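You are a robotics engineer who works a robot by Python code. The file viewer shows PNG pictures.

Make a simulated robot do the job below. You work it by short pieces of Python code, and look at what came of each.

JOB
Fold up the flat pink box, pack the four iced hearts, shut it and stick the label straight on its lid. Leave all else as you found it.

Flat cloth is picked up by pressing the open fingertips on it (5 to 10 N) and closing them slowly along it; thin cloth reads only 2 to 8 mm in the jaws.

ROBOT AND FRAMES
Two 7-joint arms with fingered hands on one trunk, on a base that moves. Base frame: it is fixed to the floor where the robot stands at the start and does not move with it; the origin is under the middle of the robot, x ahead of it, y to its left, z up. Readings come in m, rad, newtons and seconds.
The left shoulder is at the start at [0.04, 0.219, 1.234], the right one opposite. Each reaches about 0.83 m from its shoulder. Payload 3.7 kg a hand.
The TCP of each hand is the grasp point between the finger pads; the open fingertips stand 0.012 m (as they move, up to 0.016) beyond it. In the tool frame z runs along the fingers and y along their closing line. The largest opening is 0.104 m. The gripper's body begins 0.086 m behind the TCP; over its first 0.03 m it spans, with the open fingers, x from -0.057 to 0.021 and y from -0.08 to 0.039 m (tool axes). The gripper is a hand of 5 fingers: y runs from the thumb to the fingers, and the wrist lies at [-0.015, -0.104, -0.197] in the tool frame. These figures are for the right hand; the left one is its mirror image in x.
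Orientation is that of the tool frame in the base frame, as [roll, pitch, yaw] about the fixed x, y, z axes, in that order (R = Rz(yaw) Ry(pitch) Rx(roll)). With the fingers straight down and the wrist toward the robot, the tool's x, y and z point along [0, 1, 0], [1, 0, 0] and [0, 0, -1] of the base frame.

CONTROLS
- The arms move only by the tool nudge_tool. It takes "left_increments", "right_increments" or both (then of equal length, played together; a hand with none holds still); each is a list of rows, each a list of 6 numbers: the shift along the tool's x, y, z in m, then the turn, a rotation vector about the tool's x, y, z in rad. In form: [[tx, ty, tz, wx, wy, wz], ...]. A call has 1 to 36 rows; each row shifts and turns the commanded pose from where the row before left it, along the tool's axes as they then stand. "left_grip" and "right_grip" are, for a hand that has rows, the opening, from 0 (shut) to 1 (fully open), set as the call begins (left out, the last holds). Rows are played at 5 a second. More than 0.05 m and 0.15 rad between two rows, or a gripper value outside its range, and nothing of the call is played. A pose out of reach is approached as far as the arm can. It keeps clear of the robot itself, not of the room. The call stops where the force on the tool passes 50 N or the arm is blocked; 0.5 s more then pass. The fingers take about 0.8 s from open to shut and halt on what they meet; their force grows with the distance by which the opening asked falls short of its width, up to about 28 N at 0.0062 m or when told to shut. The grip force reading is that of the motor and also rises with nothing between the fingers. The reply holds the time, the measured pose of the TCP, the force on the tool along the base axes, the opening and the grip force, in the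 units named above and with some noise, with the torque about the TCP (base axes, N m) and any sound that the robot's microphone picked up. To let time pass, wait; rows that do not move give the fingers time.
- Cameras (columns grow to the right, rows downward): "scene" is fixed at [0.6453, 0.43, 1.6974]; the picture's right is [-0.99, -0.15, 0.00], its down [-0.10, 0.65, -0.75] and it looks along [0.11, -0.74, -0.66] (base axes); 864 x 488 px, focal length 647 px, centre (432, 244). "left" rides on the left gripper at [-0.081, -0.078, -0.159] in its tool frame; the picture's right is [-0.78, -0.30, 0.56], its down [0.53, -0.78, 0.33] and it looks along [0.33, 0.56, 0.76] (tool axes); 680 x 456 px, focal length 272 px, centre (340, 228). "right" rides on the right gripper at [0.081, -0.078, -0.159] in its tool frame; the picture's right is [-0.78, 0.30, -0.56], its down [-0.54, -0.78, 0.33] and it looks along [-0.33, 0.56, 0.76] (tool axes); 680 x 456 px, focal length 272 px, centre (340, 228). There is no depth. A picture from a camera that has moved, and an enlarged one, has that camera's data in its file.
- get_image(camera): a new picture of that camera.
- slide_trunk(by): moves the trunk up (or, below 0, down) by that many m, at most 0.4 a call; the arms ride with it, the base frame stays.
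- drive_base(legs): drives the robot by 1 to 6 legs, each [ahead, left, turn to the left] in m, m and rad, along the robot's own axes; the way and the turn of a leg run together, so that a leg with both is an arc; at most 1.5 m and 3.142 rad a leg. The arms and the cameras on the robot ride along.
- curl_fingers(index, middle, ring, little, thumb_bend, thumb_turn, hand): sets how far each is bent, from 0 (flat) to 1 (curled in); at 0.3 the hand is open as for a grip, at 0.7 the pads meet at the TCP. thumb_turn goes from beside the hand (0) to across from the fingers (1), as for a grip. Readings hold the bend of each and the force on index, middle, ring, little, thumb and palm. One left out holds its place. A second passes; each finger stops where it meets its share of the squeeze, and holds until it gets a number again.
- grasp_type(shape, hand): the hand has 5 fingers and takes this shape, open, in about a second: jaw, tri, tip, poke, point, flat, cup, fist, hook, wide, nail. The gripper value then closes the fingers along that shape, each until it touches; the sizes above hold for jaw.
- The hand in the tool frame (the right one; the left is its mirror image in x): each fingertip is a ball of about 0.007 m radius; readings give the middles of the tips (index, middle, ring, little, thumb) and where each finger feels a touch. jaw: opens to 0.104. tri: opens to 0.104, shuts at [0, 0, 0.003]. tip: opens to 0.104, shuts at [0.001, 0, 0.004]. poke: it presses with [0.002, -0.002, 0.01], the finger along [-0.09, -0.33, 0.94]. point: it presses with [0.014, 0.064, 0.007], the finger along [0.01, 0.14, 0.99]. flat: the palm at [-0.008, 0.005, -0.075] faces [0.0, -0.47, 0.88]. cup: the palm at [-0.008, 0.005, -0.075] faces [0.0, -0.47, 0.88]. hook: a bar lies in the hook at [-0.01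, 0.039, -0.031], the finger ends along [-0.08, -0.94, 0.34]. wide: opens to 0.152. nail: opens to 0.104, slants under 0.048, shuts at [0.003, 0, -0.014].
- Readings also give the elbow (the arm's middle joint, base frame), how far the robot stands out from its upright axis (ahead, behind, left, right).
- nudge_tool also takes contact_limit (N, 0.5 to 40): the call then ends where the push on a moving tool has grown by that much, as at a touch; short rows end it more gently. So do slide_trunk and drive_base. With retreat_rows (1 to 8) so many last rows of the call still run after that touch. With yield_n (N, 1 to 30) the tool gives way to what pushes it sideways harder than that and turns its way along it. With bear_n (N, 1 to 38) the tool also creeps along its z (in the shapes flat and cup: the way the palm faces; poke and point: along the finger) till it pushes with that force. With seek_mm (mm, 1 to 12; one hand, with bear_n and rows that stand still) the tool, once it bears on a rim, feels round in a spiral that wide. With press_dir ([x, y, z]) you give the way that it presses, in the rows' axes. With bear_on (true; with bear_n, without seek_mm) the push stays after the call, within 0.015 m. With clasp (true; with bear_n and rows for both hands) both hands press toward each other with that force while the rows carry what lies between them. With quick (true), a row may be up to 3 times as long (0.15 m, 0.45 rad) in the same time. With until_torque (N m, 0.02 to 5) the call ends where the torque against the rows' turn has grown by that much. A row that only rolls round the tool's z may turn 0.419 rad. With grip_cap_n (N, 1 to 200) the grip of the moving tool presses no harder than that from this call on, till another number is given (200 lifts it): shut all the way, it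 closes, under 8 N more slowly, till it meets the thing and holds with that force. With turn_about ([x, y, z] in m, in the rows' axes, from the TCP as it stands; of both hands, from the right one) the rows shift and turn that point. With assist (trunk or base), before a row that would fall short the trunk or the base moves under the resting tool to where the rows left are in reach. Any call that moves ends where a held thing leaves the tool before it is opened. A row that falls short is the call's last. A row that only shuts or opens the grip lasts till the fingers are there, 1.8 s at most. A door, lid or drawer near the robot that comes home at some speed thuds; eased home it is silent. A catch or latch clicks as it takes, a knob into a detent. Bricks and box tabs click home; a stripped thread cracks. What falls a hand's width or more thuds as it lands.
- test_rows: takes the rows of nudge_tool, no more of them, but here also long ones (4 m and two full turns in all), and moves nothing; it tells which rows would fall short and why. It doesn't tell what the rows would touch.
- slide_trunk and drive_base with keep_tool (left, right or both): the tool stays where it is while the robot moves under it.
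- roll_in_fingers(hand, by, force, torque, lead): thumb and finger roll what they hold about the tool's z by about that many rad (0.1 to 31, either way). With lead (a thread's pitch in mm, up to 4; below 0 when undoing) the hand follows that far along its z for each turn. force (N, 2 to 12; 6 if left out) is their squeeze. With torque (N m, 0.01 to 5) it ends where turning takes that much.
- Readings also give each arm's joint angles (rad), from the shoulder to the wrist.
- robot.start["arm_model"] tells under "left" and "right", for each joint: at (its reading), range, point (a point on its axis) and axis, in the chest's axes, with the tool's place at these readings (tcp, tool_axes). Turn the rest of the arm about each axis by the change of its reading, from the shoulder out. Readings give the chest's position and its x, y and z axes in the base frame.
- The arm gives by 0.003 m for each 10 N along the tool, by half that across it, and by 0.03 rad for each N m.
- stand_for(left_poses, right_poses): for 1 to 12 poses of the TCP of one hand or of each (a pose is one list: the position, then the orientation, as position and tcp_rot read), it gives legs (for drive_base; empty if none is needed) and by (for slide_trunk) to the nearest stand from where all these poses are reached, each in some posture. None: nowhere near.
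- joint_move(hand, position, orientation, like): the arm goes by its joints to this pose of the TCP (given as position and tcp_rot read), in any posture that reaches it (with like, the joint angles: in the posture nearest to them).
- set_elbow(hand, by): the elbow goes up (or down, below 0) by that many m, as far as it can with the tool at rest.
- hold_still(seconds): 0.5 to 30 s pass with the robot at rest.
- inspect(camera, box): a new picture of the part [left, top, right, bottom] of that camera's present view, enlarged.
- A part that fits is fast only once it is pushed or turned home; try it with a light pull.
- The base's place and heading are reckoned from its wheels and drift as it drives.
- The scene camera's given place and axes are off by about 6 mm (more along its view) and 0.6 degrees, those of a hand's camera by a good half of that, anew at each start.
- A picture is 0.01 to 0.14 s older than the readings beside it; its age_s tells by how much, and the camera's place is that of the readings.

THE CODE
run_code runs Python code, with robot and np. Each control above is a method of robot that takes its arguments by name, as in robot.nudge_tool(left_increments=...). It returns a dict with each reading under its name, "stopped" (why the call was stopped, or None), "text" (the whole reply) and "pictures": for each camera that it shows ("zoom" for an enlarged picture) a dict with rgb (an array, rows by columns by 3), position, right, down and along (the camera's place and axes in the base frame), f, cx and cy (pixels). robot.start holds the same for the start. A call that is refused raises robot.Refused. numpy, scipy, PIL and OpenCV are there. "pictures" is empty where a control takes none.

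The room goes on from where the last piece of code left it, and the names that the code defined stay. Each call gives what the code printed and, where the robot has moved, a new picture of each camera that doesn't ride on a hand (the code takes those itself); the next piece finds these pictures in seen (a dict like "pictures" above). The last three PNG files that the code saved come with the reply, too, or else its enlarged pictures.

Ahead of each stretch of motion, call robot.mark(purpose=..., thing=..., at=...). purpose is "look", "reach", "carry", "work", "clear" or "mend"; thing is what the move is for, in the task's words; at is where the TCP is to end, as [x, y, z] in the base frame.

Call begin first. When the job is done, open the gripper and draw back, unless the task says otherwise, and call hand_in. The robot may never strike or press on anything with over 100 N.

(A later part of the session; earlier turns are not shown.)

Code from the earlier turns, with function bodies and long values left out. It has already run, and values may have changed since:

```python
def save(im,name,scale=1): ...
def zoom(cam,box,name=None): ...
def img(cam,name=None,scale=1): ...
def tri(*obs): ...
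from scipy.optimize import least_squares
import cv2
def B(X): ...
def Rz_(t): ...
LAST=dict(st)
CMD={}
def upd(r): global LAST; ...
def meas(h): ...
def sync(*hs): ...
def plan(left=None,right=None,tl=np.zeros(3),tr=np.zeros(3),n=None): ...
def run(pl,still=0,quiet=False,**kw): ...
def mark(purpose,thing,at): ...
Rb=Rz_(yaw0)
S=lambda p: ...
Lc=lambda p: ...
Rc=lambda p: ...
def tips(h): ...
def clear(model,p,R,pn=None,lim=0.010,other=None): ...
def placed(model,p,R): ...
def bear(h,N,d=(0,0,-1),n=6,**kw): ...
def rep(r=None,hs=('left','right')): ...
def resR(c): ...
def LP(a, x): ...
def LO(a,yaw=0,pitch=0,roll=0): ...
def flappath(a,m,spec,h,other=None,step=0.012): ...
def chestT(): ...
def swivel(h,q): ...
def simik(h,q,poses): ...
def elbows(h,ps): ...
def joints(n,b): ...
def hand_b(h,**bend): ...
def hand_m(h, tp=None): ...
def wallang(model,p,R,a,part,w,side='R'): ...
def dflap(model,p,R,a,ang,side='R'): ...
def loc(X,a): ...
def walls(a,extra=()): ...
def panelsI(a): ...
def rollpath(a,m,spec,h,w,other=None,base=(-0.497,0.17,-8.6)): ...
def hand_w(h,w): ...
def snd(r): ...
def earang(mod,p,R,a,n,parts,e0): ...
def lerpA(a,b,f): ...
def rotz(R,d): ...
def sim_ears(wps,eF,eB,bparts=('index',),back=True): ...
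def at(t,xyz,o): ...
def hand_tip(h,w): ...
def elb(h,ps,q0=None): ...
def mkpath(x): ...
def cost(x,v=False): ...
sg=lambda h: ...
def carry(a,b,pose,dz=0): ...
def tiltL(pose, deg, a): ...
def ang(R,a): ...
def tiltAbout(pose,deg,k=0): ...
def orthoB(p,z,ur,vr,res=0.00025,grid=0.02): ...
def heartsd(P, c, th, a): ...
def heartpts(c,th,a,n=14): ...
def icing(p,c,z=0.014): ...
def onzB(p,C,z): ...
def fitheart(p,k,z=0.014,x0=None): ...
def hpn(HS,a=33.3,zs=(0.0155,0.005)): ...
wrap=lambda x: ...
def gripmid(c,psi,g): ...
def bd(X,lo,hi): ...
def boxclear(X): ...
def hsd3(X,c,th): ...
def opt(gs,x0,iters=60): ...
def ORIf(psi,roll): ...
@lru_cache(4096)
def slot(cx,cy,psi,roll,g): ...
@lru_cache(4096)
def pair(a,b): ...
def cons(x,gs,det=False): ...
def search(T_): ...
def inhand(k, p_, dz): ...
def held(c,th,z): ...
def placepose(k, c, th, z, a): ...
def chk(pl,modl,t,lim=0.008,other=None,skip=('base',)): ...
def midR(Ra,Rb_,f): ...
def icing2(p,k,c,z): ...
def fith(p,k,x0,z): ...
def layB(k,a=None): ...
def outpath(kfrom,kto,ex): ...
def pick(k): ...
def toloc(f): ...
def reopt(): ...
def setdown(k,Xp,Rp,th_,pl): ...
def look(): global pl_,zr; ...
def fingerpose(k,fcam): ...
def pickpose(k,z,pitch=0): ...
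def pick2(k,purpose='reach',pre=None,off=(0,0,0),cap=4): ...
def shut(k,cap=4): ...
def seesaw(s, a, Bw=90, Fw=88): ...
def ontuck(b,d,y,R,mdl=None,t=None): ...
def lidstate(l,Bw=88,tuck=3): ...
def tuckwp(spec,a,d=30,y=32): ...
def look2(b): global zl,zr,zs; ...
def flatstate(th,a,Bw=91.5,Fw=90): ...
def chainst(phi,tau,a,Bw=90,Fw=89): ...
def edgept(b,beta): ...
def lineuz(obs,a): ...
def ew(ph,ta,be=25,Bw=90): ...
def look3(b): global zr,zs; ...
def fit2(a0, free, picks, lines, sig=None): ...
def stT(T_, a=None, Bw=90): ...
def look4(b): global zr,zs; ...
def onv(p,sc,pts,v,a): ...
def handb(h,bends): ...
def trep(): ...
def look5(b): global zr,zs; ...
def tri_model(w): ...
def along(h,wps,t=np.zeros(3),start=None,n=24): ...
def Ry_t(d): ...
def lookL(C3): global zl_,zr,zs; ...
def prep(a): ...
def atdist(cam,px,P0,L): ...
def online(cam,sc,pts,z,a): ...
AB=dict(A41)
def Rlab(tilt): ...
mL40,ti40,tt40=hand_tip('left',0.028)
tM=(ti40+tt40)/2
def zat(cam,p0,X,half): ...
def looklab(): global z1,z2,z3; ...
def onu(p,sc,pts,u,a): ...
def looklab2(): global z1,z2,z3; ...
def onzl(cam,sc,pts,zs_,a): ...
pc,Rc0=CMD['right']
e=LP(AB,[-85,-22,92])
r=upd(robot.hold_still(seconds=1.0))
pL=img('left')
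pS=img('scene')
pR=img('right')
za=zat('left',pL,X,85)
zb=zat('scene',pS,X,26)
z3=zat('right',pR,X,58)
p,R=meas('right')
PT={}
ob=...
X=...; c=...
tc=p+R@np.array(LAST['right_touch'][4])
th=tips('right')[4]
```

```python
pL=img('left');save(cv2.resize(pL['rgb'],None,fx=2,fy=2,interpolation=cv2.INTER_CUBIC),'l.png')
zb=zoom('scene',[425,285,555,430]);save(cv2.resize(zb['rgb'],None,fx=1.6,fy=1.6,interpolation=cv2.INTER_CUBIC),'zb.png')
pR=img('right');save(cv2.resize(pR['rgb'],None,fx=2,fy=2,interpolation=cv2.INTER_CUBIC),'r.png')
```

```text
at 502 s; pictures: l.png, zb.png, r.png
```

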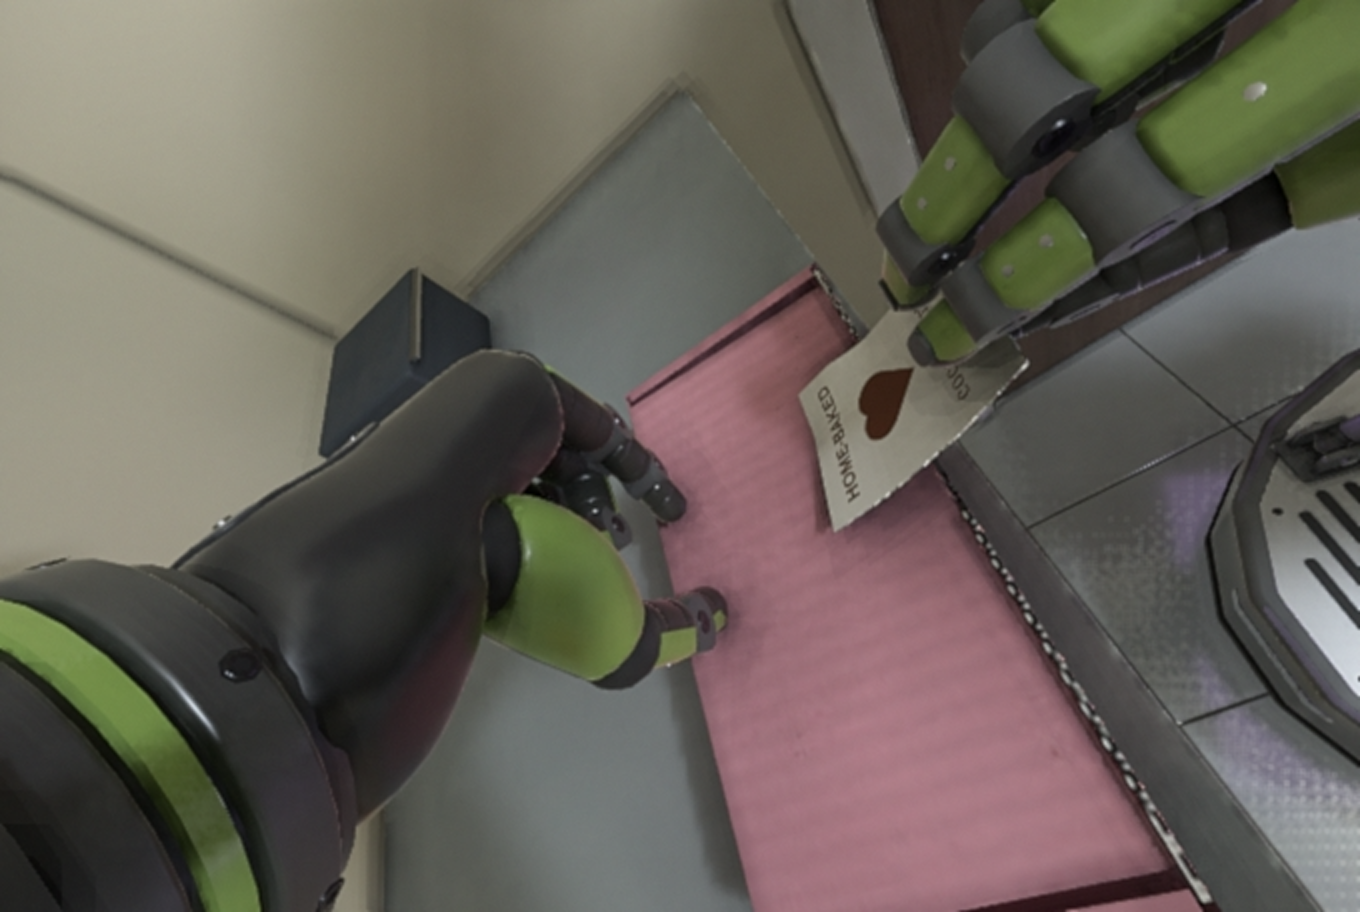

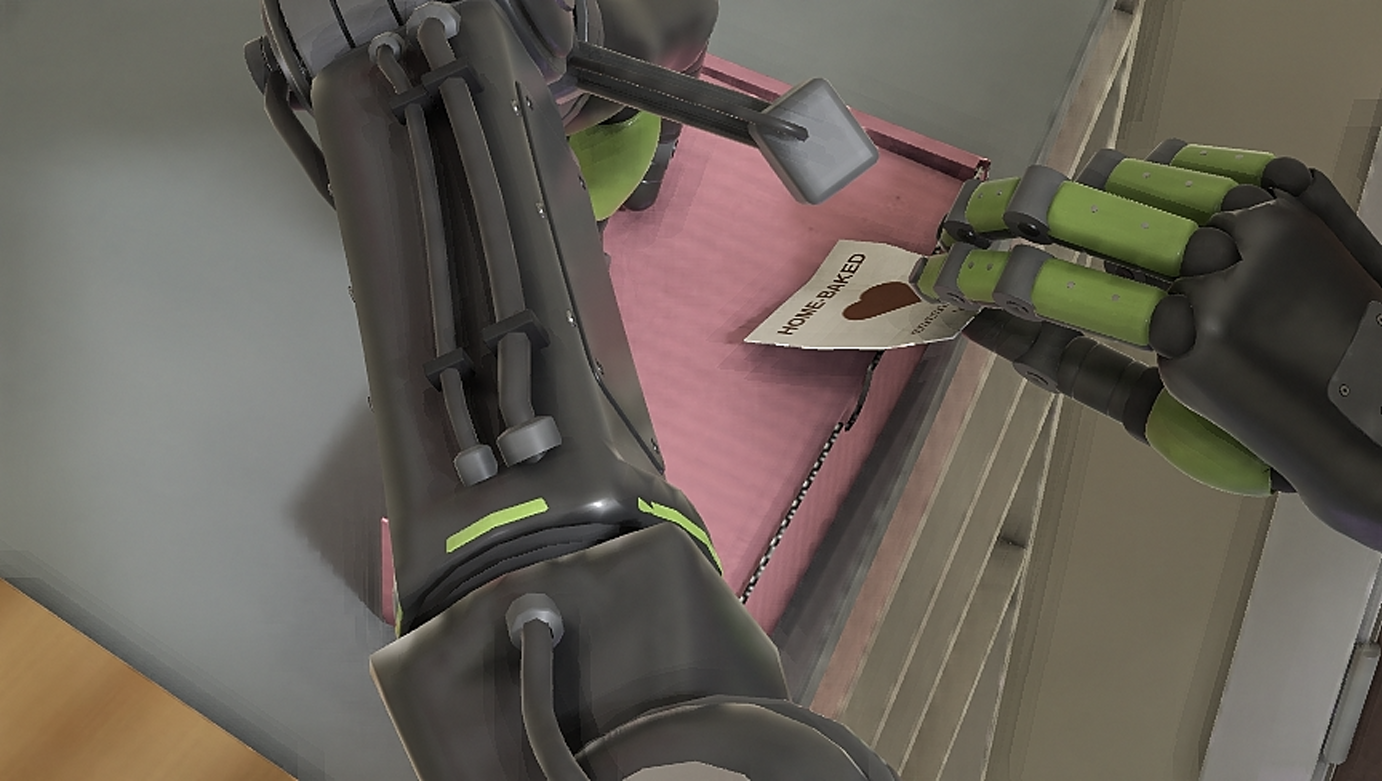

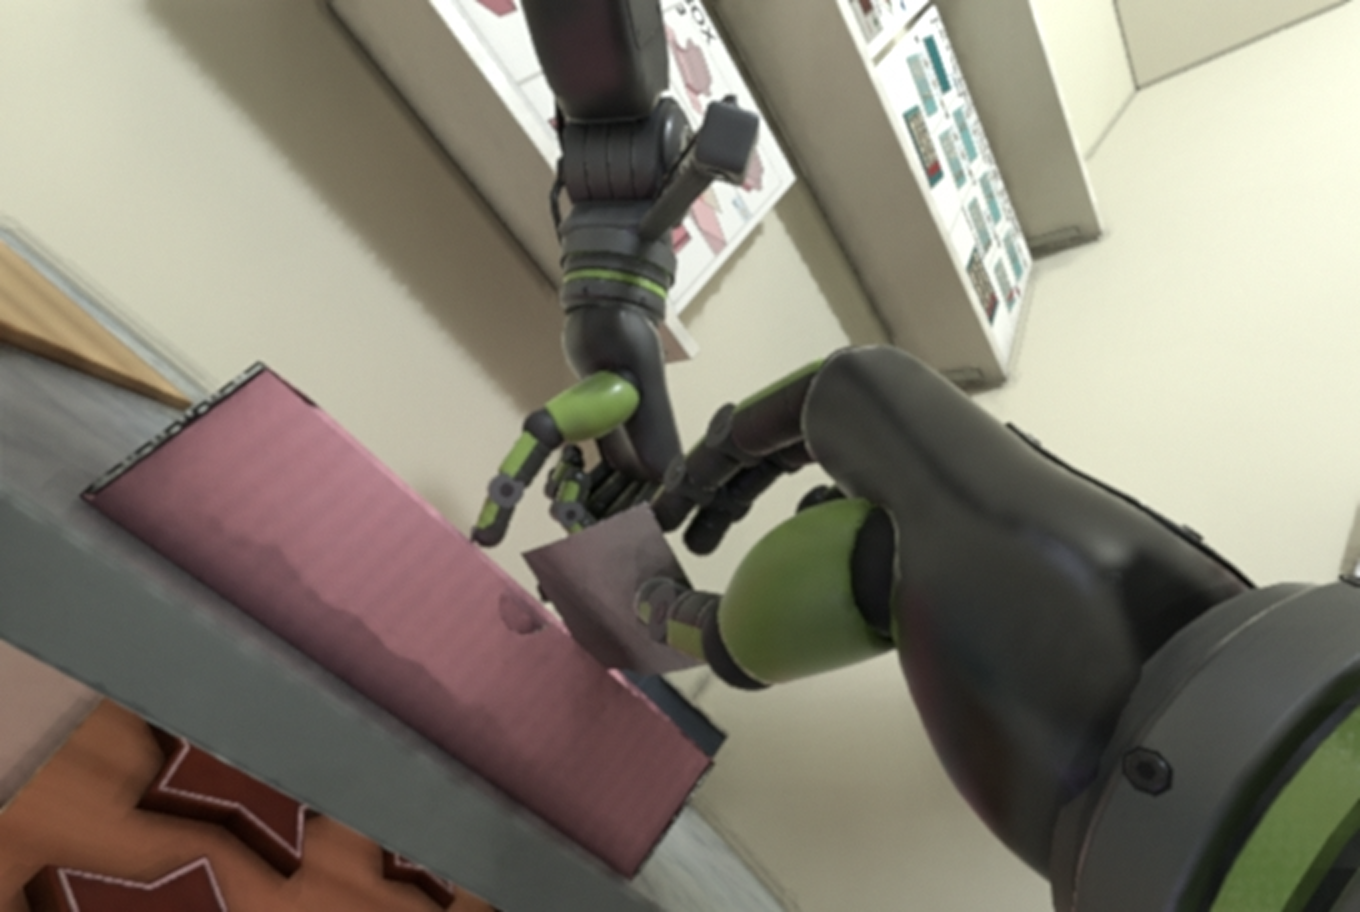

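```python
def fitbox(a0,obs):
    # obs: (cam,scale,kind,pts); edges on the top plane
    ref={'front':(0,-50.2),'back':(0,51.5),'right':(1,-107.4),'left':(1,105.8)}
    def f(x):
        a=dict(a0);a.update(u=x[0],v=x[1],yaw=x[2]);r=[]
        for cam,sc,kind,pts in obs:
            X=onzB(cam,np.array(pts,float)/sc,0.0505);Q=(X-np.array([a['u'],a['v'],0])/1000)@Rz_(np.radians(a['yaw']))*1000
            r+=list(Q[:,ref[kind][0]]-ref[kind][1])
        return np.array(r)
    s_=least_squares(f,[a0['u'],a0['v'],a0['yaw']]);a=dict(a0);a.update(u=s_.x[0],v=s_.x[1],yaw=s_.x[2]);print(np.round(s_.x,2),np.round(s_.fun,1));return a
AS=fitbox(AB,[(S(zb),1.6,'front',[(745,598),(800,500),(838,425),(940,245)]),(S(zb),1.6,'right',[(710,55),(989,159)]),(S(zb),1.6,'back',[(385,517)])])
AL_=fitbox(AB,[(Lc(pL),2,'front',[(818,272),(965,510),(1100,730),(1205,900)]),(Lc(pL),2,'back',[(632,425),(675,580),(755,905)]),(Lc(pL),2,'right',[(630,395),(813,265)])])
print('BR at lid',onzl(Lc(za),1.6,[(355,320),(388,405),(412,258),(450,235),(485,208)],[50]*5,AL_).tolist())
print('L tips',loc(tips('left')[0],AS),loc(tips('left')[4],AS),'R thumb',loc(tips('right')[4],AS))
```

```text
[-14.04  55.67  -3.51] [-0.2 -0.5  0.4 -0.2  0.3 -0.3  0.5]
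[-12.92  54.7   -3.61] [-0.6 -0.2  0.2  0.3  0.9 -0.9  0.1  0.4 -0.4]
BR at lid [[-21.9, -55.5, 50.0], [-20.6, -36.9, 50.0], [-35.5, -60.5, 50.0], [-42.9, -60.4, 50.0], [-50.0, -61.3, 50.0]]
L tips [ 39.  -38.7  59.9] [36.8  5.3 58.2] R thumb [-79.1 -25.8  76.9]
at 502 s; pictures: none, as the robot has not moved
```

```python
AB2=dict(AS);AB2.update(u=-14.0,v=55.6,yaw=-3.55);pnC=panelsI(AB2)
LAST.pop('right_touch',None)
pc,Rc0=CMD['right']
e=pc+[0.012,0,0.014]
mark('mend','label',e)
# close with the thumb staying where it is
r=run(plan(right=[(pc-Rc0[:,1]*0.007,Rc0,0.002)]),still=1,right_grip=0.0,grip_cap_n=2.5);print(LAST['right_fingertips'],LAST.get('right_touch'),LAST['right_grasp_force'])
pc=CMD['right'][0]
r=run(plan(right=[(pc+[0.003,0,0.010],Rc0,0.004),(pc+[0.012,0,0.021],Rc0,0.005)]),still=2,contact_limit=2.5)
prep(AB2)
def look6(X,hl=85,hs=26,hr=58):
    global za,zb,z3
    pL=img('left');pS=img('scene');pR=img('right')
    za=zat('left',pL,X,hl);save(cv2.resize(za['rgb'],None,fx=1.6,fy=1.6,interpolation=cv2.INTER_CUBIC),'za.png')
    zb=zat('scene',pS,X,hs);save(cv2.resize(zb['rgb'],None,fx=1.4,fy=1.4,interpolation=cv2.INTER_CUBIC),'zb.png')
    z3=zat('right',pR,X,hr);save(cv2.resize(z3['rgb'],None,fx=1.6,fy=1.6,interpolation=cv2.INTER_CUBIC),'z3.png')
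p,R=meas('right');look6(p+R@np.array([0.003,-0.005,0.028]),95,28,62)
```

```text
extra {'left_still pressing with': 4.5, 'left_touch': [None, None, None, None, [-0.0035, -0.0245, 0.0123]], 'right_touch': [[0.0068, 0.0008, 0.004], [-0.0081, -0.0007, 0.0025], None, None, [-0.0009, -0.0012, 0.0042]]}
right tcp [-0.0937  0.0366  0.0851] err [ 0.8  2.1 -0.5] 0.004 F [-0.2 -0.3 -0.7] M [0.01 0.   0.02] w 0.0001 ff [1.2, 1.3, 0.0, 0.1, 1.8, 0.0]
    q [-0.12, 0.367, -0.874, 1.81, -1.911, -0.93, 1.726] elbow [-0.53  -0.147  0.113] index [-86.4  43.9  88.5] [0.0073, 0.007, 0.0039]
[[0.0073, 0.007, 0.0039], [-0.0085, 0.0035, 0.0042], [-0.0248, -0.0077, -0.0584], [-0.036, -0.0062, -0.0643], [-0.0001, -0.0073, 0.0028]] [[0.0068, 0.0008, 0.004], [-0.0081, -0.0007, 0.0025], None, None, [-0.0009, -0.0012, 0.0042]] 3.2
extra {'left_mean force': [-0.27, 1.42, 4.75], 'left_still pressing with': 4.5, 'left_touch': [None, None, None, None, [-0.0034, -0.0258, 0.0123]], 'right_mean force': [-0.21, -0.1, 0.02], 'right_touch': [[0.007, 0.0007, 0.0035], [-0.0086, -0.0014, 0.0033], None, None, [-0.0012, -0.0014, 0.0041]]}
right tcp [-0.0815  0.0362  0.107 ] err [1.  1.7 0.4] 0.004 F [0.1 0.1 0.3] M [-0.    0.01  0.04] w 0.0001 ff [1.2, 1.5, 0.0, 0.0, 1.8, 0.0]
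    q [-0.11, 0.358, -0.843, 1.868, -1.854, -0.876, 1.649] elbow [-0.523 -0.146  0.115] index [-74.3  43.5 110.4] [0.0073, 0.007, 0.0039]
[[0.0073, 0.007, 0.0039], [-0.0085, 0.0035, 0.0042]] [-0.0001, -0.0073, 0.0028] touch [[-62.1, -17.2, 104.9], [-64.4, -32.7, 106.6], None, None, [-63.0, -25.7, 104.6]] 3.1 [-0.17 -0.16  0.02]
at 506 s; pictures: scene, za.png, zb.png, z3.png
```

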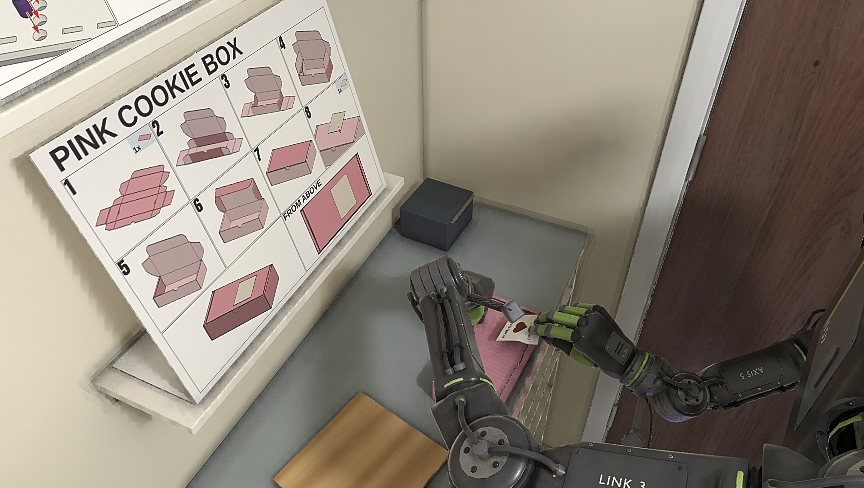

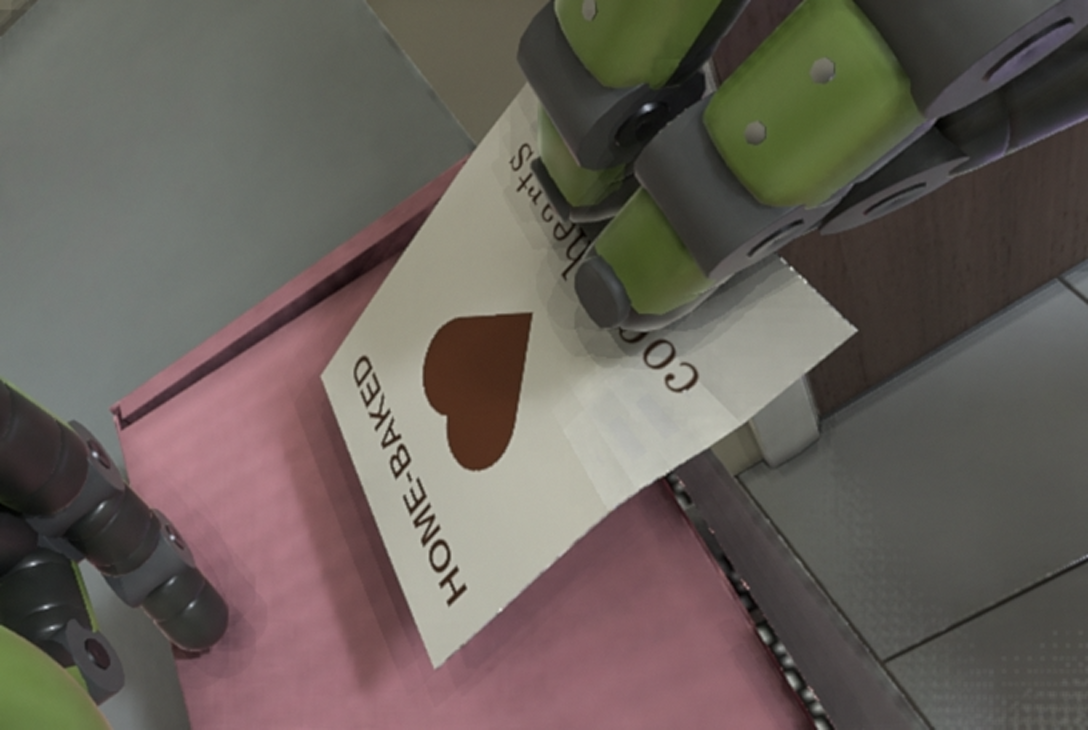

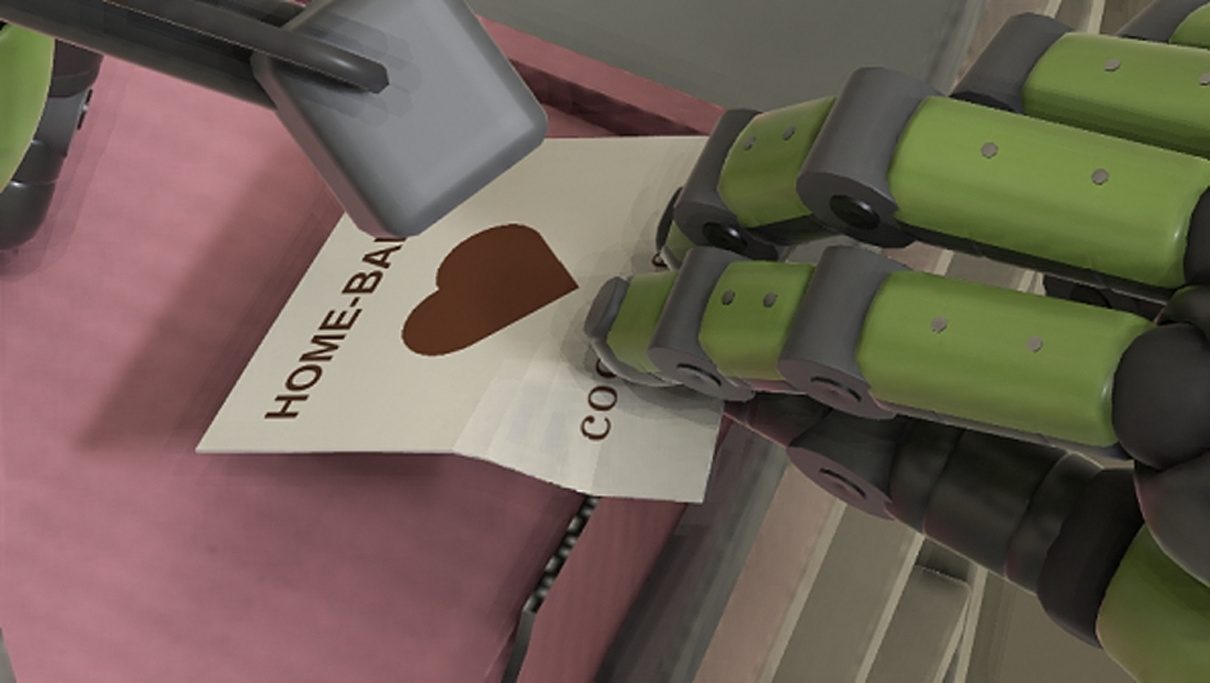

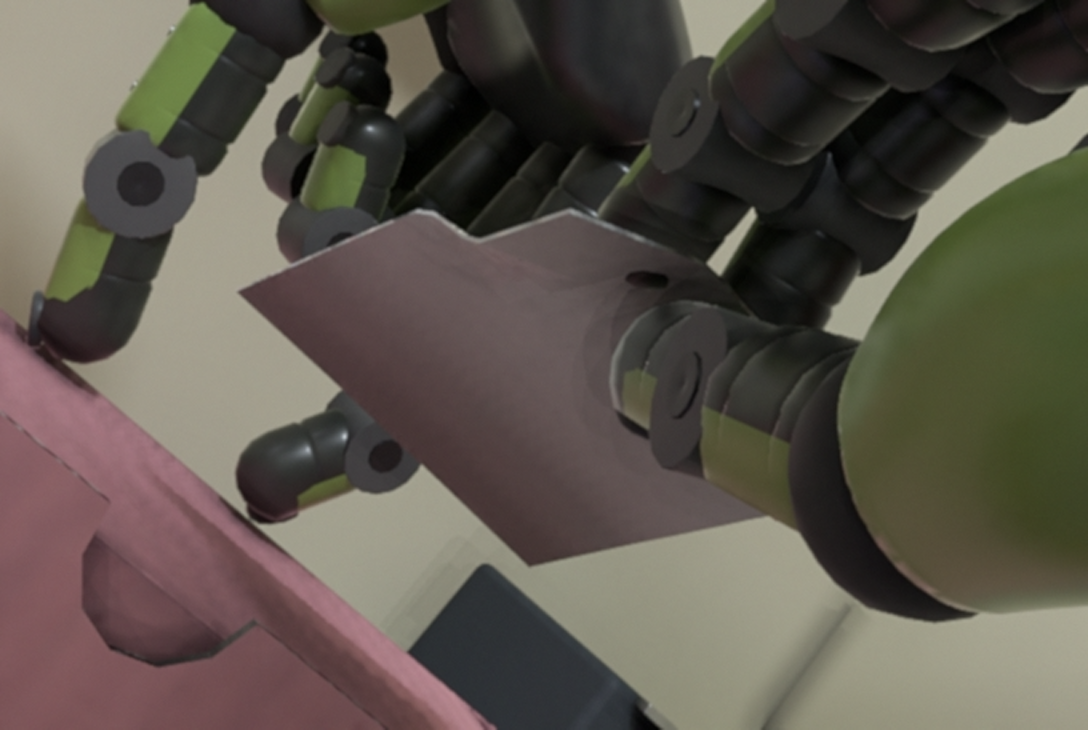

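```python
p,R=meas('right')
def tri2(o):
    X,res=tri(*o);return B(X),np.round(res*1000,1)
BL_,r1=tri2([(Lc(za),436/1.6,668/1.6),(S(zb),196/1.4,451/1.4),(Rc(z3),239/1.6,292/1.6)])
BLb,r1b=tri2([(Lc(za),436/1.6,668/1.6),(Rc(z3),239/1.6,292/1.6)])
BR_,r2=tri2([(Lc(za),321/1.6,377/1.6),(Rc(z3),531/1.6,566/1.6)])
for X,rr in((BL_,r1),(BLb,r1b),(BR_,r2)): print(loc(X,AB2),np.round((X-p)@R*1000,1),rr)
print('len',np.linalg.norm(BLb-BR_),'hand',ang(R,AB2),loc(p,AB2))
print('L back/front/right',online(Lc(za),1.6,[(125,460),(190,725)],0.0505,AB2).tolist(),online(Lc(za),1.6,[(690,505),(825,725)],0.0505,AB2).tolist(),online(Lc(za),1.6,[(113,407),(468,156)],0.0505,AB2).tolist())
print('R front top',onu(Rc(z3),1.6,[(0,412),(108,498),(255,622),(385,728)],-51,AB2),'back',onu(Rc(z3),1.6,[(0,311),(230,505),(495,728)],51,AB2))
```

```text
[-6.9  2.7 75.4] [38.1 -3.  61.1] [0.8 1.4 1.6]
[-6.5  2.2 76. ] [37.4 -2.5 61.4] [1. 1.]
[ -7.3 -60.2  75.2] [-22.9 -15.1  71.2] [1.2 1.2]
len 0.06238932847608601 hand [ -5.3  70.4 -13.3] [-66.2 -23.6 107. ]
L back/front/right [[53.1, -91.9], [53.6, -21.0]] [[-49.5, -13.0], [-49.1, 27.0]] [[52.6, -109.1], [-49.0, -109.3]]
R front top [[-51.0, 23.1, 50.3], [-51.0, 8.1, 50.6], [-51.0, -14.4, 50.4], [-51.0, -35.7, 50.6]] back [[51.0, 11.9, 50.6], [51.0, -40.3, 50.9], [51.0, -109.8, 51.4]]
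at 506 s; pictures: none, as the robot has not moved
```

```python
sync('left');p,R=meas('right')
Fm5=(LP(AB2,[-8.4,-27.3,75.4])-p)@R
pc,Rc0=CMD['right'];Fc=loc(pc+Rc0@Fm5,AB2);print(Fc)
Rq5=Rz_(np.radians(0.5))@Rc0;RL5=LO(AB2,-90,0,0)
mark('mend','label',LP(AB2,[35.6,-20.5,50.3])-Rq5@Fm5)
cl=loc(CMD['left'][0]+CMD['left'][1]@tM,AB2);print(cl)
pl=plan(left=[(LP(AB2,cl+[-1,0,16]),RL5,0.007),(LP(AB2,[25,-19.5,76]),RL5,0.003)],right=[(LP(AB2,[18,-23,63]),Rq5,0.009),(LP(AB2,[35.2,-20.7,54]),Rq5,0.006),(LP(AB2,[35.2,-20.7,50.5]),Rq5,0.002)],tl=tM,tr=Fm5)
lab=np.array([[*(Fm5*a+np.array([0,0,0.003])*(1-a)+np.array([0.03,0.006,-0.005])*b),0.001] for a in np.linspace(0,1,6) for b in np.linspace(-1,1,6)]);mRl=dict(hand_m('right'));mRl['label']=lab
print([clear(mL40,p1,R1,None,0.012,placed(mRl,p2,R2)) for (p1,R1),(p2,R2) in zip(pl['left'],pl['right'])])
r=run(pl,still=2)
p,R=meas('right');print('far edge mid',loc(p+R@Fm5,AB2),ang(R,AB2),'L tips',loc(tips('left')[0],AB2),loc(tips('left')[4],AB2))
look6(LP(AB2,[25,-20,54]),68,30,60)
```

```text
[ -9.3 -28.8  75. ]
[ 38.7 -15.5  58.5]
['', '', '', '', 'index-other:12', 'index-other:8 thumb-other:9', 'index-other:8 thumb-other:10', 'index-other:6 thumb-other:7', 'index-other:7 thumb-other:8', 'index-other:8 thumb-other:9']
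extra {'left_mean force': [0.11, -0.09, -0.15], 'right_mean force': [-0.57, 0.15, 0.13], 'right_touch': [[0.0064, 0.0002, 0.0043], [-0.0079, -0.0007, 0.0026], None, None, [-0.002, -0.0016, 0.0035]]}
left tcp [0.0096 0.0327 0.0782] err [-0.4 -1.4 -1.2] 0.009 F [ 0.3 -1.4 -0.5] M [ 0.03  0.01 -0.02] w 0.0293 ff [0.1, 0.0, 0.0, 0.0, 0.0, 0.0]
    q [1.145, 0.201, -1.304, 1.161, 1.515, -1.019, -0.698] elbow [-0.136  0.381  0.289] index [ 8.3 11.5 75.2] [-0.0001, 0.0212, 0.0031]
right tcp [-0.0357  0.0414  0.0825] err [2.  2.1 0.4] 0.003 F [-0.2  0.1  0.5] M [-0.01 -0.    0.  ] w 0.0001 ff [1.3, 1.5, 0.1, 0.0, 1.9, 0.1]
    q [0.016, 0.297, -0.853, 1.676, -1.862, -0.869, 1.747] elbow [-0.484 -0.132  0.108] index [-28.5  48.8  85.9] [0.0073, 0.007, 0.0039]
far edge mid [ 37.  -18.6  50.8] [ -4.7  70.3 -13.3] L tips [ 25.  -42.6  75.2] [24.4  0.6 75.6]
at 508 s; pictures: scene, za.png, zb.png, z3.png
```

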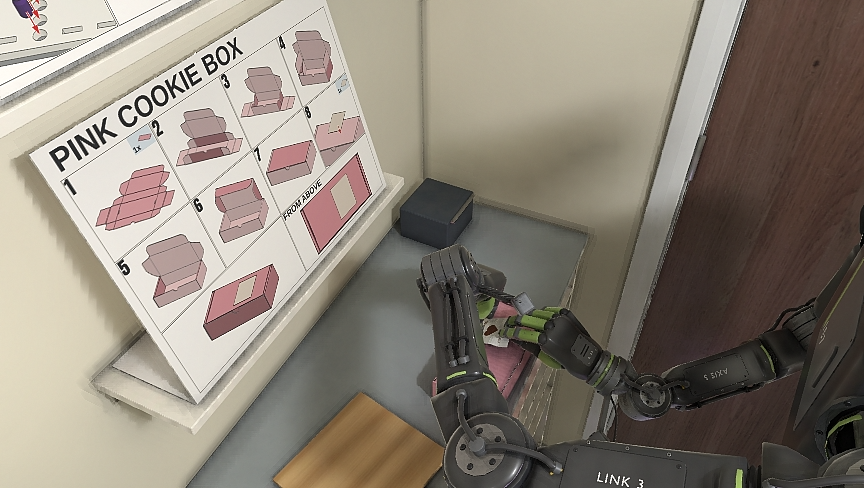

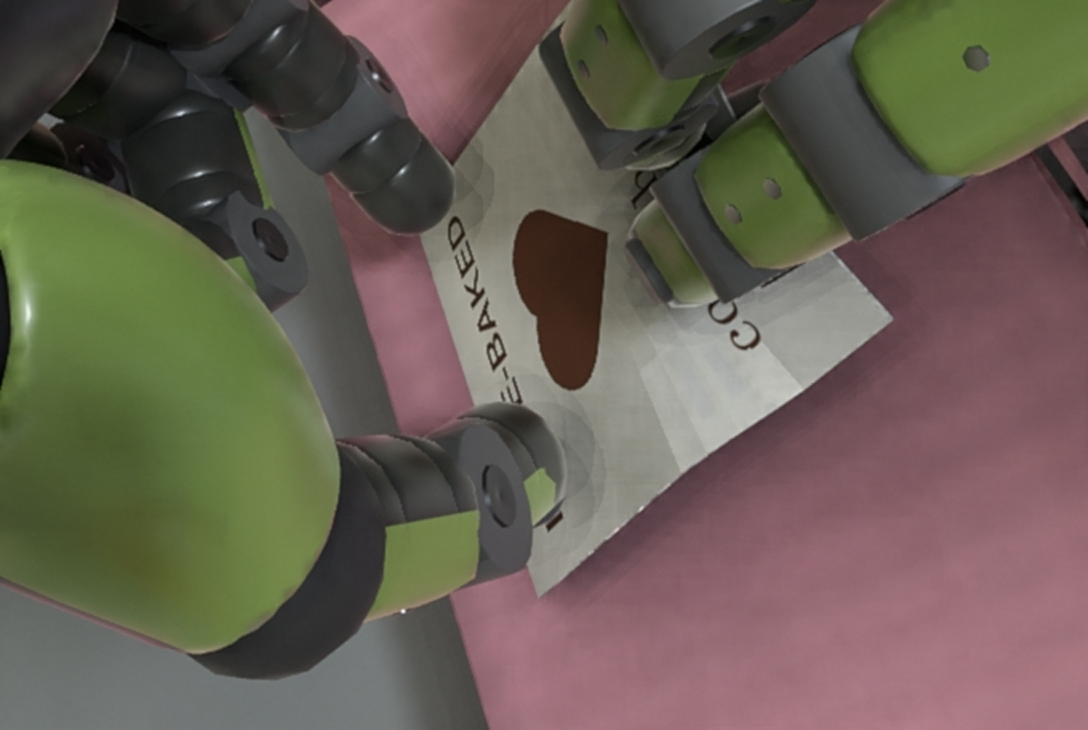

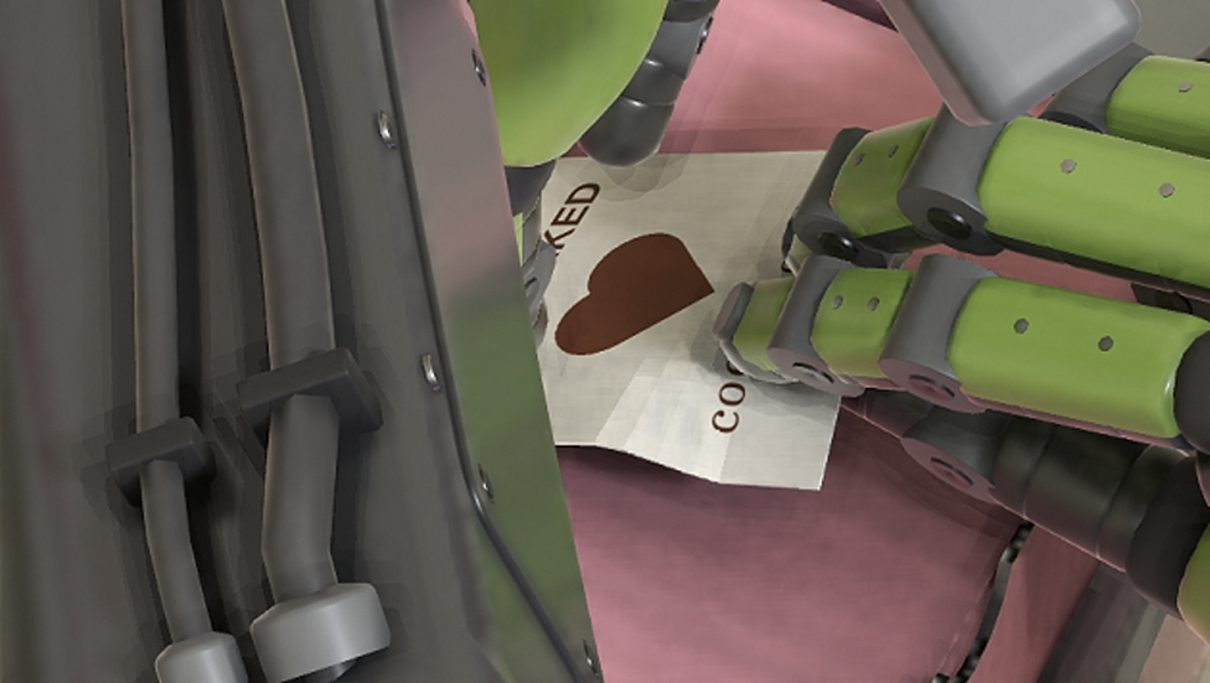

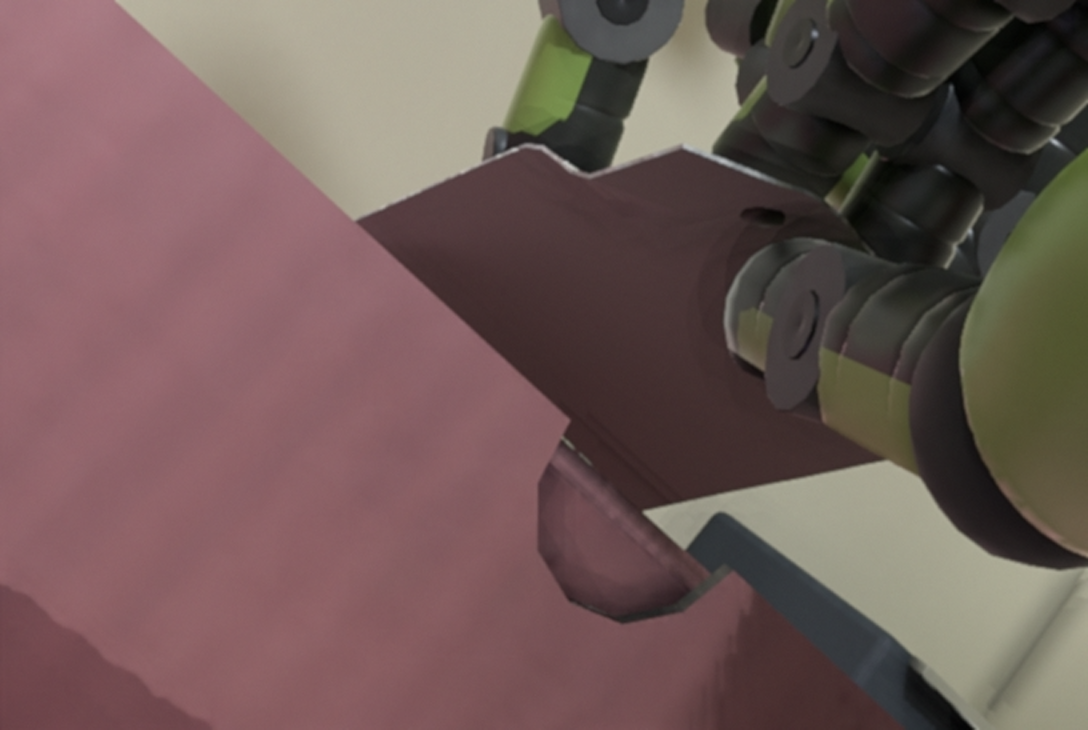

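```python
fe=onzl(Lc(za),1.6,[(420,236),(447,320),(475,405),(528,570),(539,598)],[50.5]*5,AB2)
be=onzl(Lc(za),1.6,[(325,178),(362,305),(400,433),(450,596),(490,728)],[50.2]*5,AB2)
print(fe[:,:2].tolist(),be[:,:2].tolist());print(np.degrees(np.polyfit(fe[:,1],fe[:,0],1)[0]),np.degrees(np.polyfit(be[:,1],be[:,0],1)[0]))
for nm,a,b in (('k1',(682,472),(597,446)),('FL',(893,319),(820,490))):
    X,res=tri((Lc(za),a[0]/1.6,a[1]/1.6),(S(zb),b[0]/1.4,b[1]/1.4));print(nm,loc(B(X),AB2),np.round(res*1000,1))
mR=hand_m('right');p,R=meas('right')
for dz in (0,-6,-8,-10): print(dz,clear(mR,p+[0,0,dz/1000],R,pnC,0.02))
```

```text
[[39.7, -47.4], [39.9, -32.1], [40.0, -17.6], [40.4, 7.6], [40.1, 11.7]] [[53.8, -67.4], [54.0, -42.5], [54.1, -19.9], [54.0, 5.7], [53.9, 24.2]]
0.516929871033466 0.05416634407123199
k1 [ 4.3 11.8 70.2] [1.4 1.4]
FL [-27.6   8.6  74.9] [1.1 1.1]
0 thumb-F:15 thumb-lid:16 thumb-tuck:16
-6 thumb-F:9 thumb-lid:10 thumb-tuck:10
-8 thumb-F:7 thumb-lid:8 thumb-tuck:8
-10 thumb-F:5 thumb-lid:6 thumb-tuck:6 index-lid:19 middle-lid:19
at 508 s; pictures: none, as the robot has not moved
```

```python
pc,Rc0=CMD['right'];Fc=loc(pc+Rc0@Fm5,AB2);Rq6=Rz_(np.radians(0.5))@Rc0
LAST.pop('left_touch',None)
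e=LP(AB2,[24.8,-18.7,59])
mark('work','label',e-RL5@tM)
pl=plan(left=[(LP(AB2,[25,-18.7,67]),RL5,0.003),(e,RL5,0.002)],right=[(LP(AB2,Fc+[-1.8,-1.8,0]),Rq6,0.0009),(LP(AB2,Fc+[-1.6,-1.8,-8.5]),Rq6,0.0021)],tl=tM,tr=Fm5)
r=run(pl)
r=bear('left',10,n=7)
p,R=meas('left');print('L tips',loc(tips('left')[0],AB2),loc(tips('left')[4],AB2),[None if t is None else loc(p+R@np.array(t),AB2).tolist() for t in LAST.get('left_touch',[])])
rep(None,('right',));prep(AB2)
look6(LP(AB2,[18,-20,54]),68,30,60)
```

```text
extra {'left_touch': [None, None, None, None, [-0.0037, -0.0255, 0.0125]], 'right_touch': [[0.0068, 0.0012, 0.0027], [-0.0086, -0.0012, 0.0032], None, None, [-0.0026, -0.0015, 0.0037]]}
left tcp [0.0103 0.0333 0.0617] err [ 0.4 -1.6 -0.7] 0.009 F [0.2 0.4 2.1] M [0.03 0.02 0.02] w 0.0296 ff [0.0, 0.0, 0.0, 0.0, 2.2, 0.0]
    q [1.119, 0.19, -1.306, 1.127, 1.51, -1.002, -0.731] elbow [-0.139  0.38   0.283] index [ 8.9 12.1 58.7] [-0.0001, 0.0212, 0.0031]
right tcp [-0.0388  0.039   0.0735] err [ 0.7  1.9 -0.1] 0.002 F [ 0.9  0.2 -0.2] M [0.   0.02 0.01] w 0.0001 ff [1.2, 1.3, 0.0, 0.0, 1.8, 0.1]
    q [0.019, 0.309, -0.866, 1.651, -1.88, -0.883, 1.789] elbow [-0.481 -0.138  0.109] index [-31.7  46.4  76.9] [0.0073, 0.007, 0.0039]
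{'left_mean force': [-0.1, 0.9, 8.44], 'left_still pressing with': 10, 'left_touch': [[-0.0026, 0.0223, 0.0125], None, None, None, [-0.0041, -0.0253, 0.0108]], 'right_mean force': [0.88, -0.28, -0.87], 'right_touch': [[0.0062, 0.0014, 0.0029], [-0.0078, -0.0012, 0.0021], None, None, [-0.0013, -0.001, 0.0041]]}
left tcp [0.0107 0.0315 0.0612] err [0. 0. 0.] 0.000 F [-0.1  1.1 10.8] M [ 0.09  0.07 -0.01] w 0.0277 ff [4.4, 0.0, 0.1, 0.1, 7.1, 0.0]
    q [1.117, 0.185, -1.304, 1.119, 1.51, -1.0, -0.737] elbow [-0.138  0.378  0.28 ] index [ 9.9 11.7 57.6] [0.0003, 0.0198, 0.0037]
[0.59, 0.93, 0.95, 0.96, 0.59, 1.0] [0.0003, 0.0198, 0.0037] [[0.0099 0.0117 0.0576]
 [0.0198 0.0347 0.1085]
 [0.0358 0.0375 0.1165]]
L tips [ 26.5 -42.3  57.6] [25.6 -0.5 58.6] [[23.7, -44.9, 48.8], None, None, None, [22.0, 2.7, 50.2]]
right tcp [-0.0387  0.0392  0.0736] err [0.8 2.1 0. ] 0.002 F [ 0.9  0.1 -1.2] M [ 0.   -0.01  0.02] w 0.0001 ff [0.8, 1.4, 0.0, 0.0, 1.8, 0.0]
    q [0.019, 0.309, -0.864, 1.649, -1.88, -0.881, 1.789] elbow [-0.481 -0.138  0.109] index [-31.6  46.7  77. ] [0.0073, 0.007, 0.0039]
[[0.0073, 0.007, 0.0039], [-0.0085, 0.0035, 0.0042]] [-0.0001, -0.0073, 0.0028] touch [[-20.0, -12.0, 72.5], [-22.6, -26.0, 73.6], None, None, [-20.2, -19.9, 71.6]] 2.8 [ 0.92 -0.01 -0.87]
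at 512 s; pictures: scene, za.png, zb.png, z3.png
```

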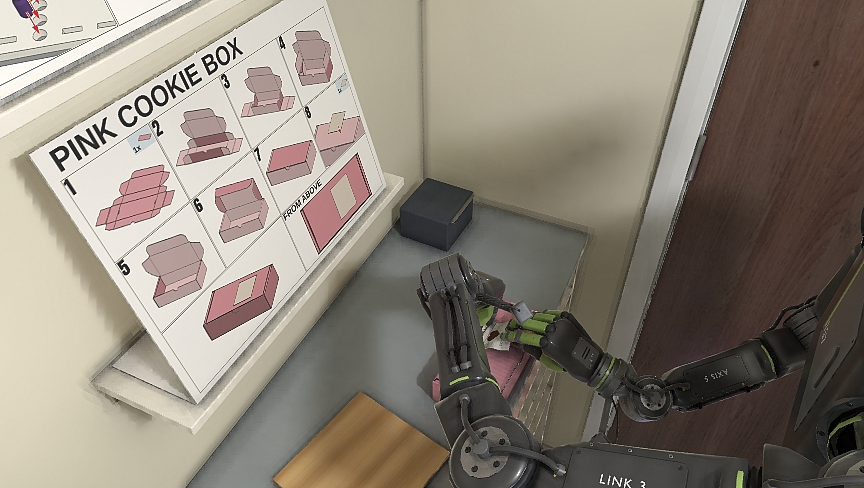

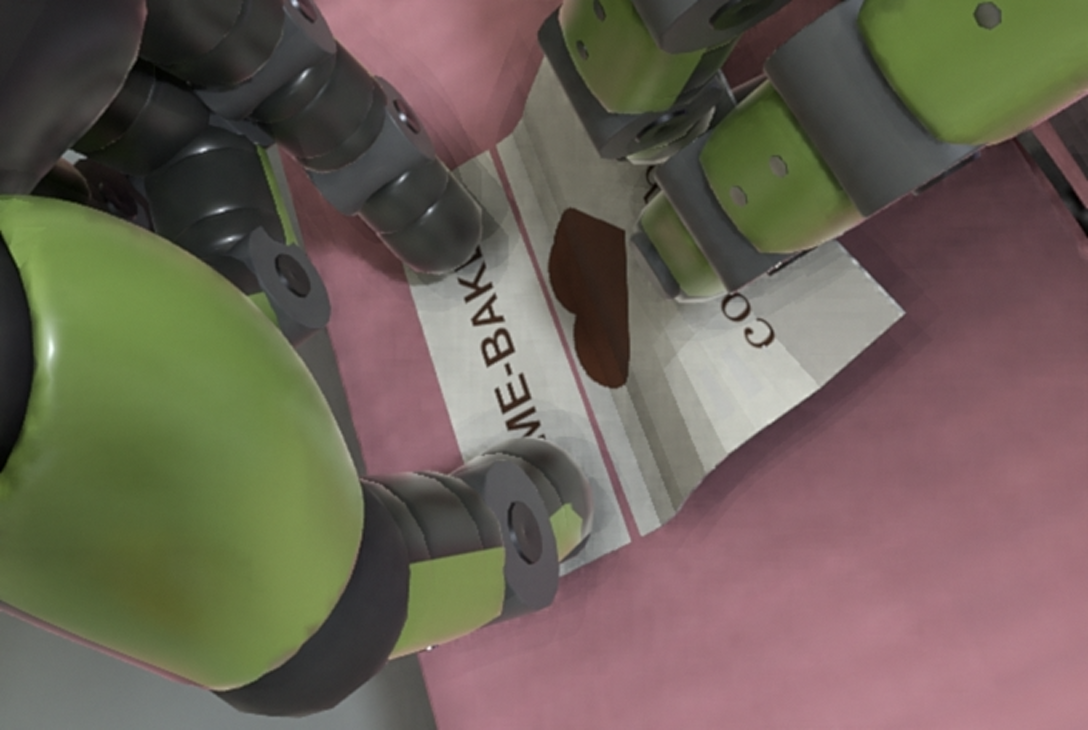

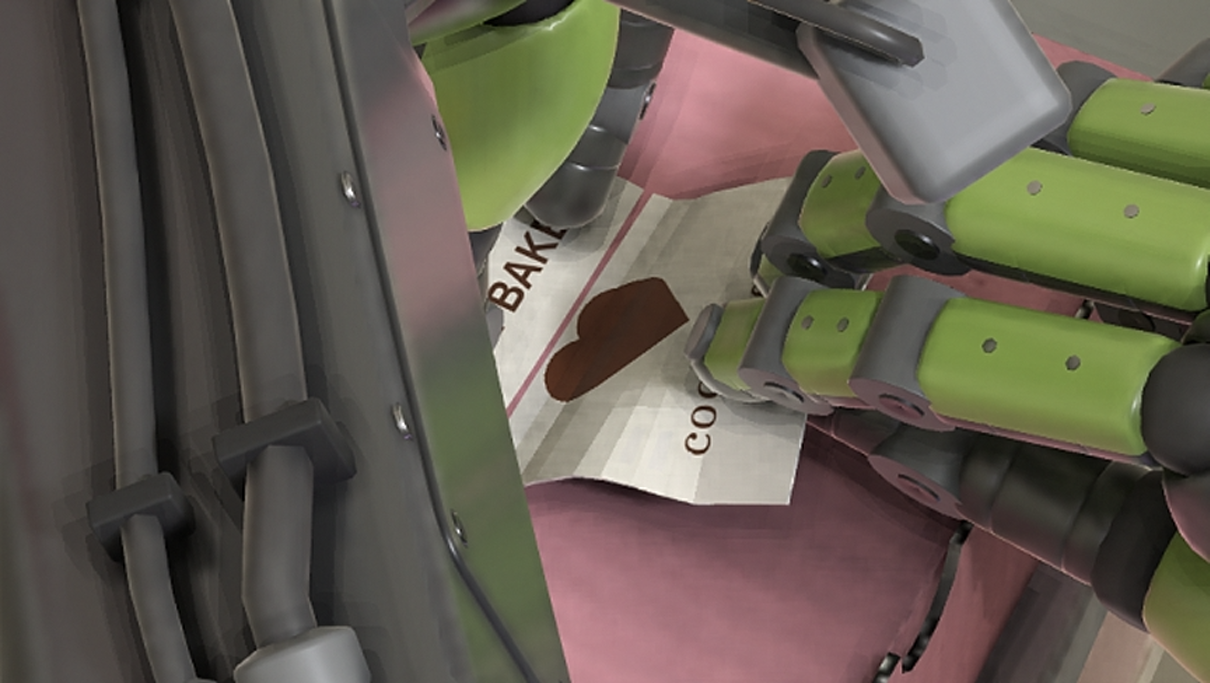

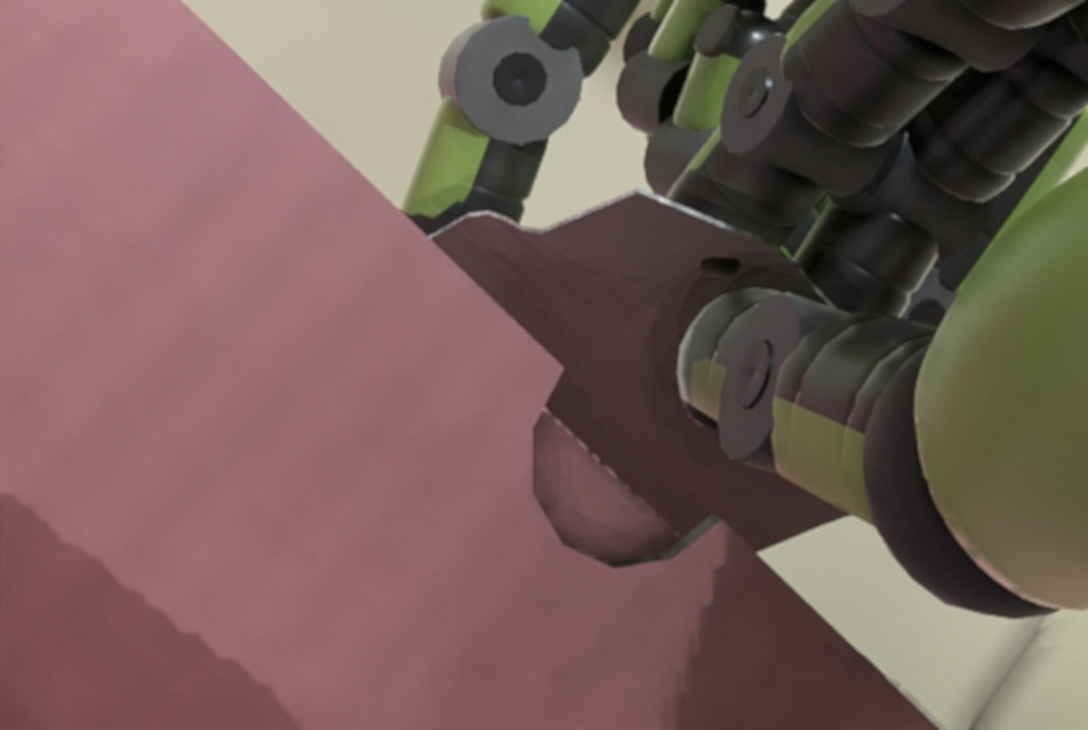

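```python
fe=onzl(Lc(za),1.6,[(403,262),(432,360),(462,462)],[49.7]*3,AB2);pk_=onzl(Lc(za),1.6,[(494,148),(540,278),(585,402),(634,540)],[48.8]*4,AB2)
be=onzl(Lc(za),1.6,[(280,150),(330,345),(365,476),(418,655),(440,728)],[50.2]*5,AB2)
for q in (fe,pk_,be): print(q[:,:2].tolist(),round(np.degrees(np.polyfit(q[:,1],q[:,0],1)[0]),2))
print('left',onzl(Lc(za),1.6,[(560,576),(628,543),(660,527)],[49.3,48.8,48.6],AB2)[:,:2].tolist(),'right',onzl(Lc(za),1.6,[(452,170),(490,150)],[49.1,48.8],AB2)[:,:2].tolist())
p,R=meas('right');pL_,RL_=meas('left');oth=placed(hand_m('left'),pL_,RL_)
pn2=panelsI(dict(AB2,lid=93.5))
for w in (0.02,0.035,0.05):
    for up in (0.4,0.5):
        print(w,up,clear(tri_model(w),p+R[:,1]*w*up,R,pn2,0.02,oth))
```

```text
[[36.6, -44.5], [37.0, -27.8], [37.4, -11.9]] 1.41
[[16.2, -53.2], [16.7, -30.4], [17.0, -10.9], [17.4, 8.5]] 1.09
[[52.2, -75.7], [52.9, -38.9], [53.1, -17.3], [52.6, 9.0], [52.3, 18.8]] 0.06
left [[28.8, 8.3], [18.3, 8.5], [13.5, 8.5]] right [[23.9, -53.9], [16.9, -53.3]]
0.02 0.4 thumb-F:6 thumb-lid:9 thumb-tuck:10
0.02 0.5 thumb-F:8 thumb-lid:10 thumb-tuck:12 index-other:20
0.035 0.4 thumb-F:7 thumb-lid:7 thumb-tuck:11 index-other:14
0.035 0.5 thumb-F:10 thumb-lid:10 index-other:13 thumb-tuck:14
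0.05 0.4 thumb-lid:6 thumb-F:7 index-other:8 thumb-tuck:11 middle-other:16
0.05 0.5 index-other:6 thumb-lid:10 thumb-F:12 middle-other:12 thumb-tuck:16
at 512 s; pictures: none, as the robot has not moved
```

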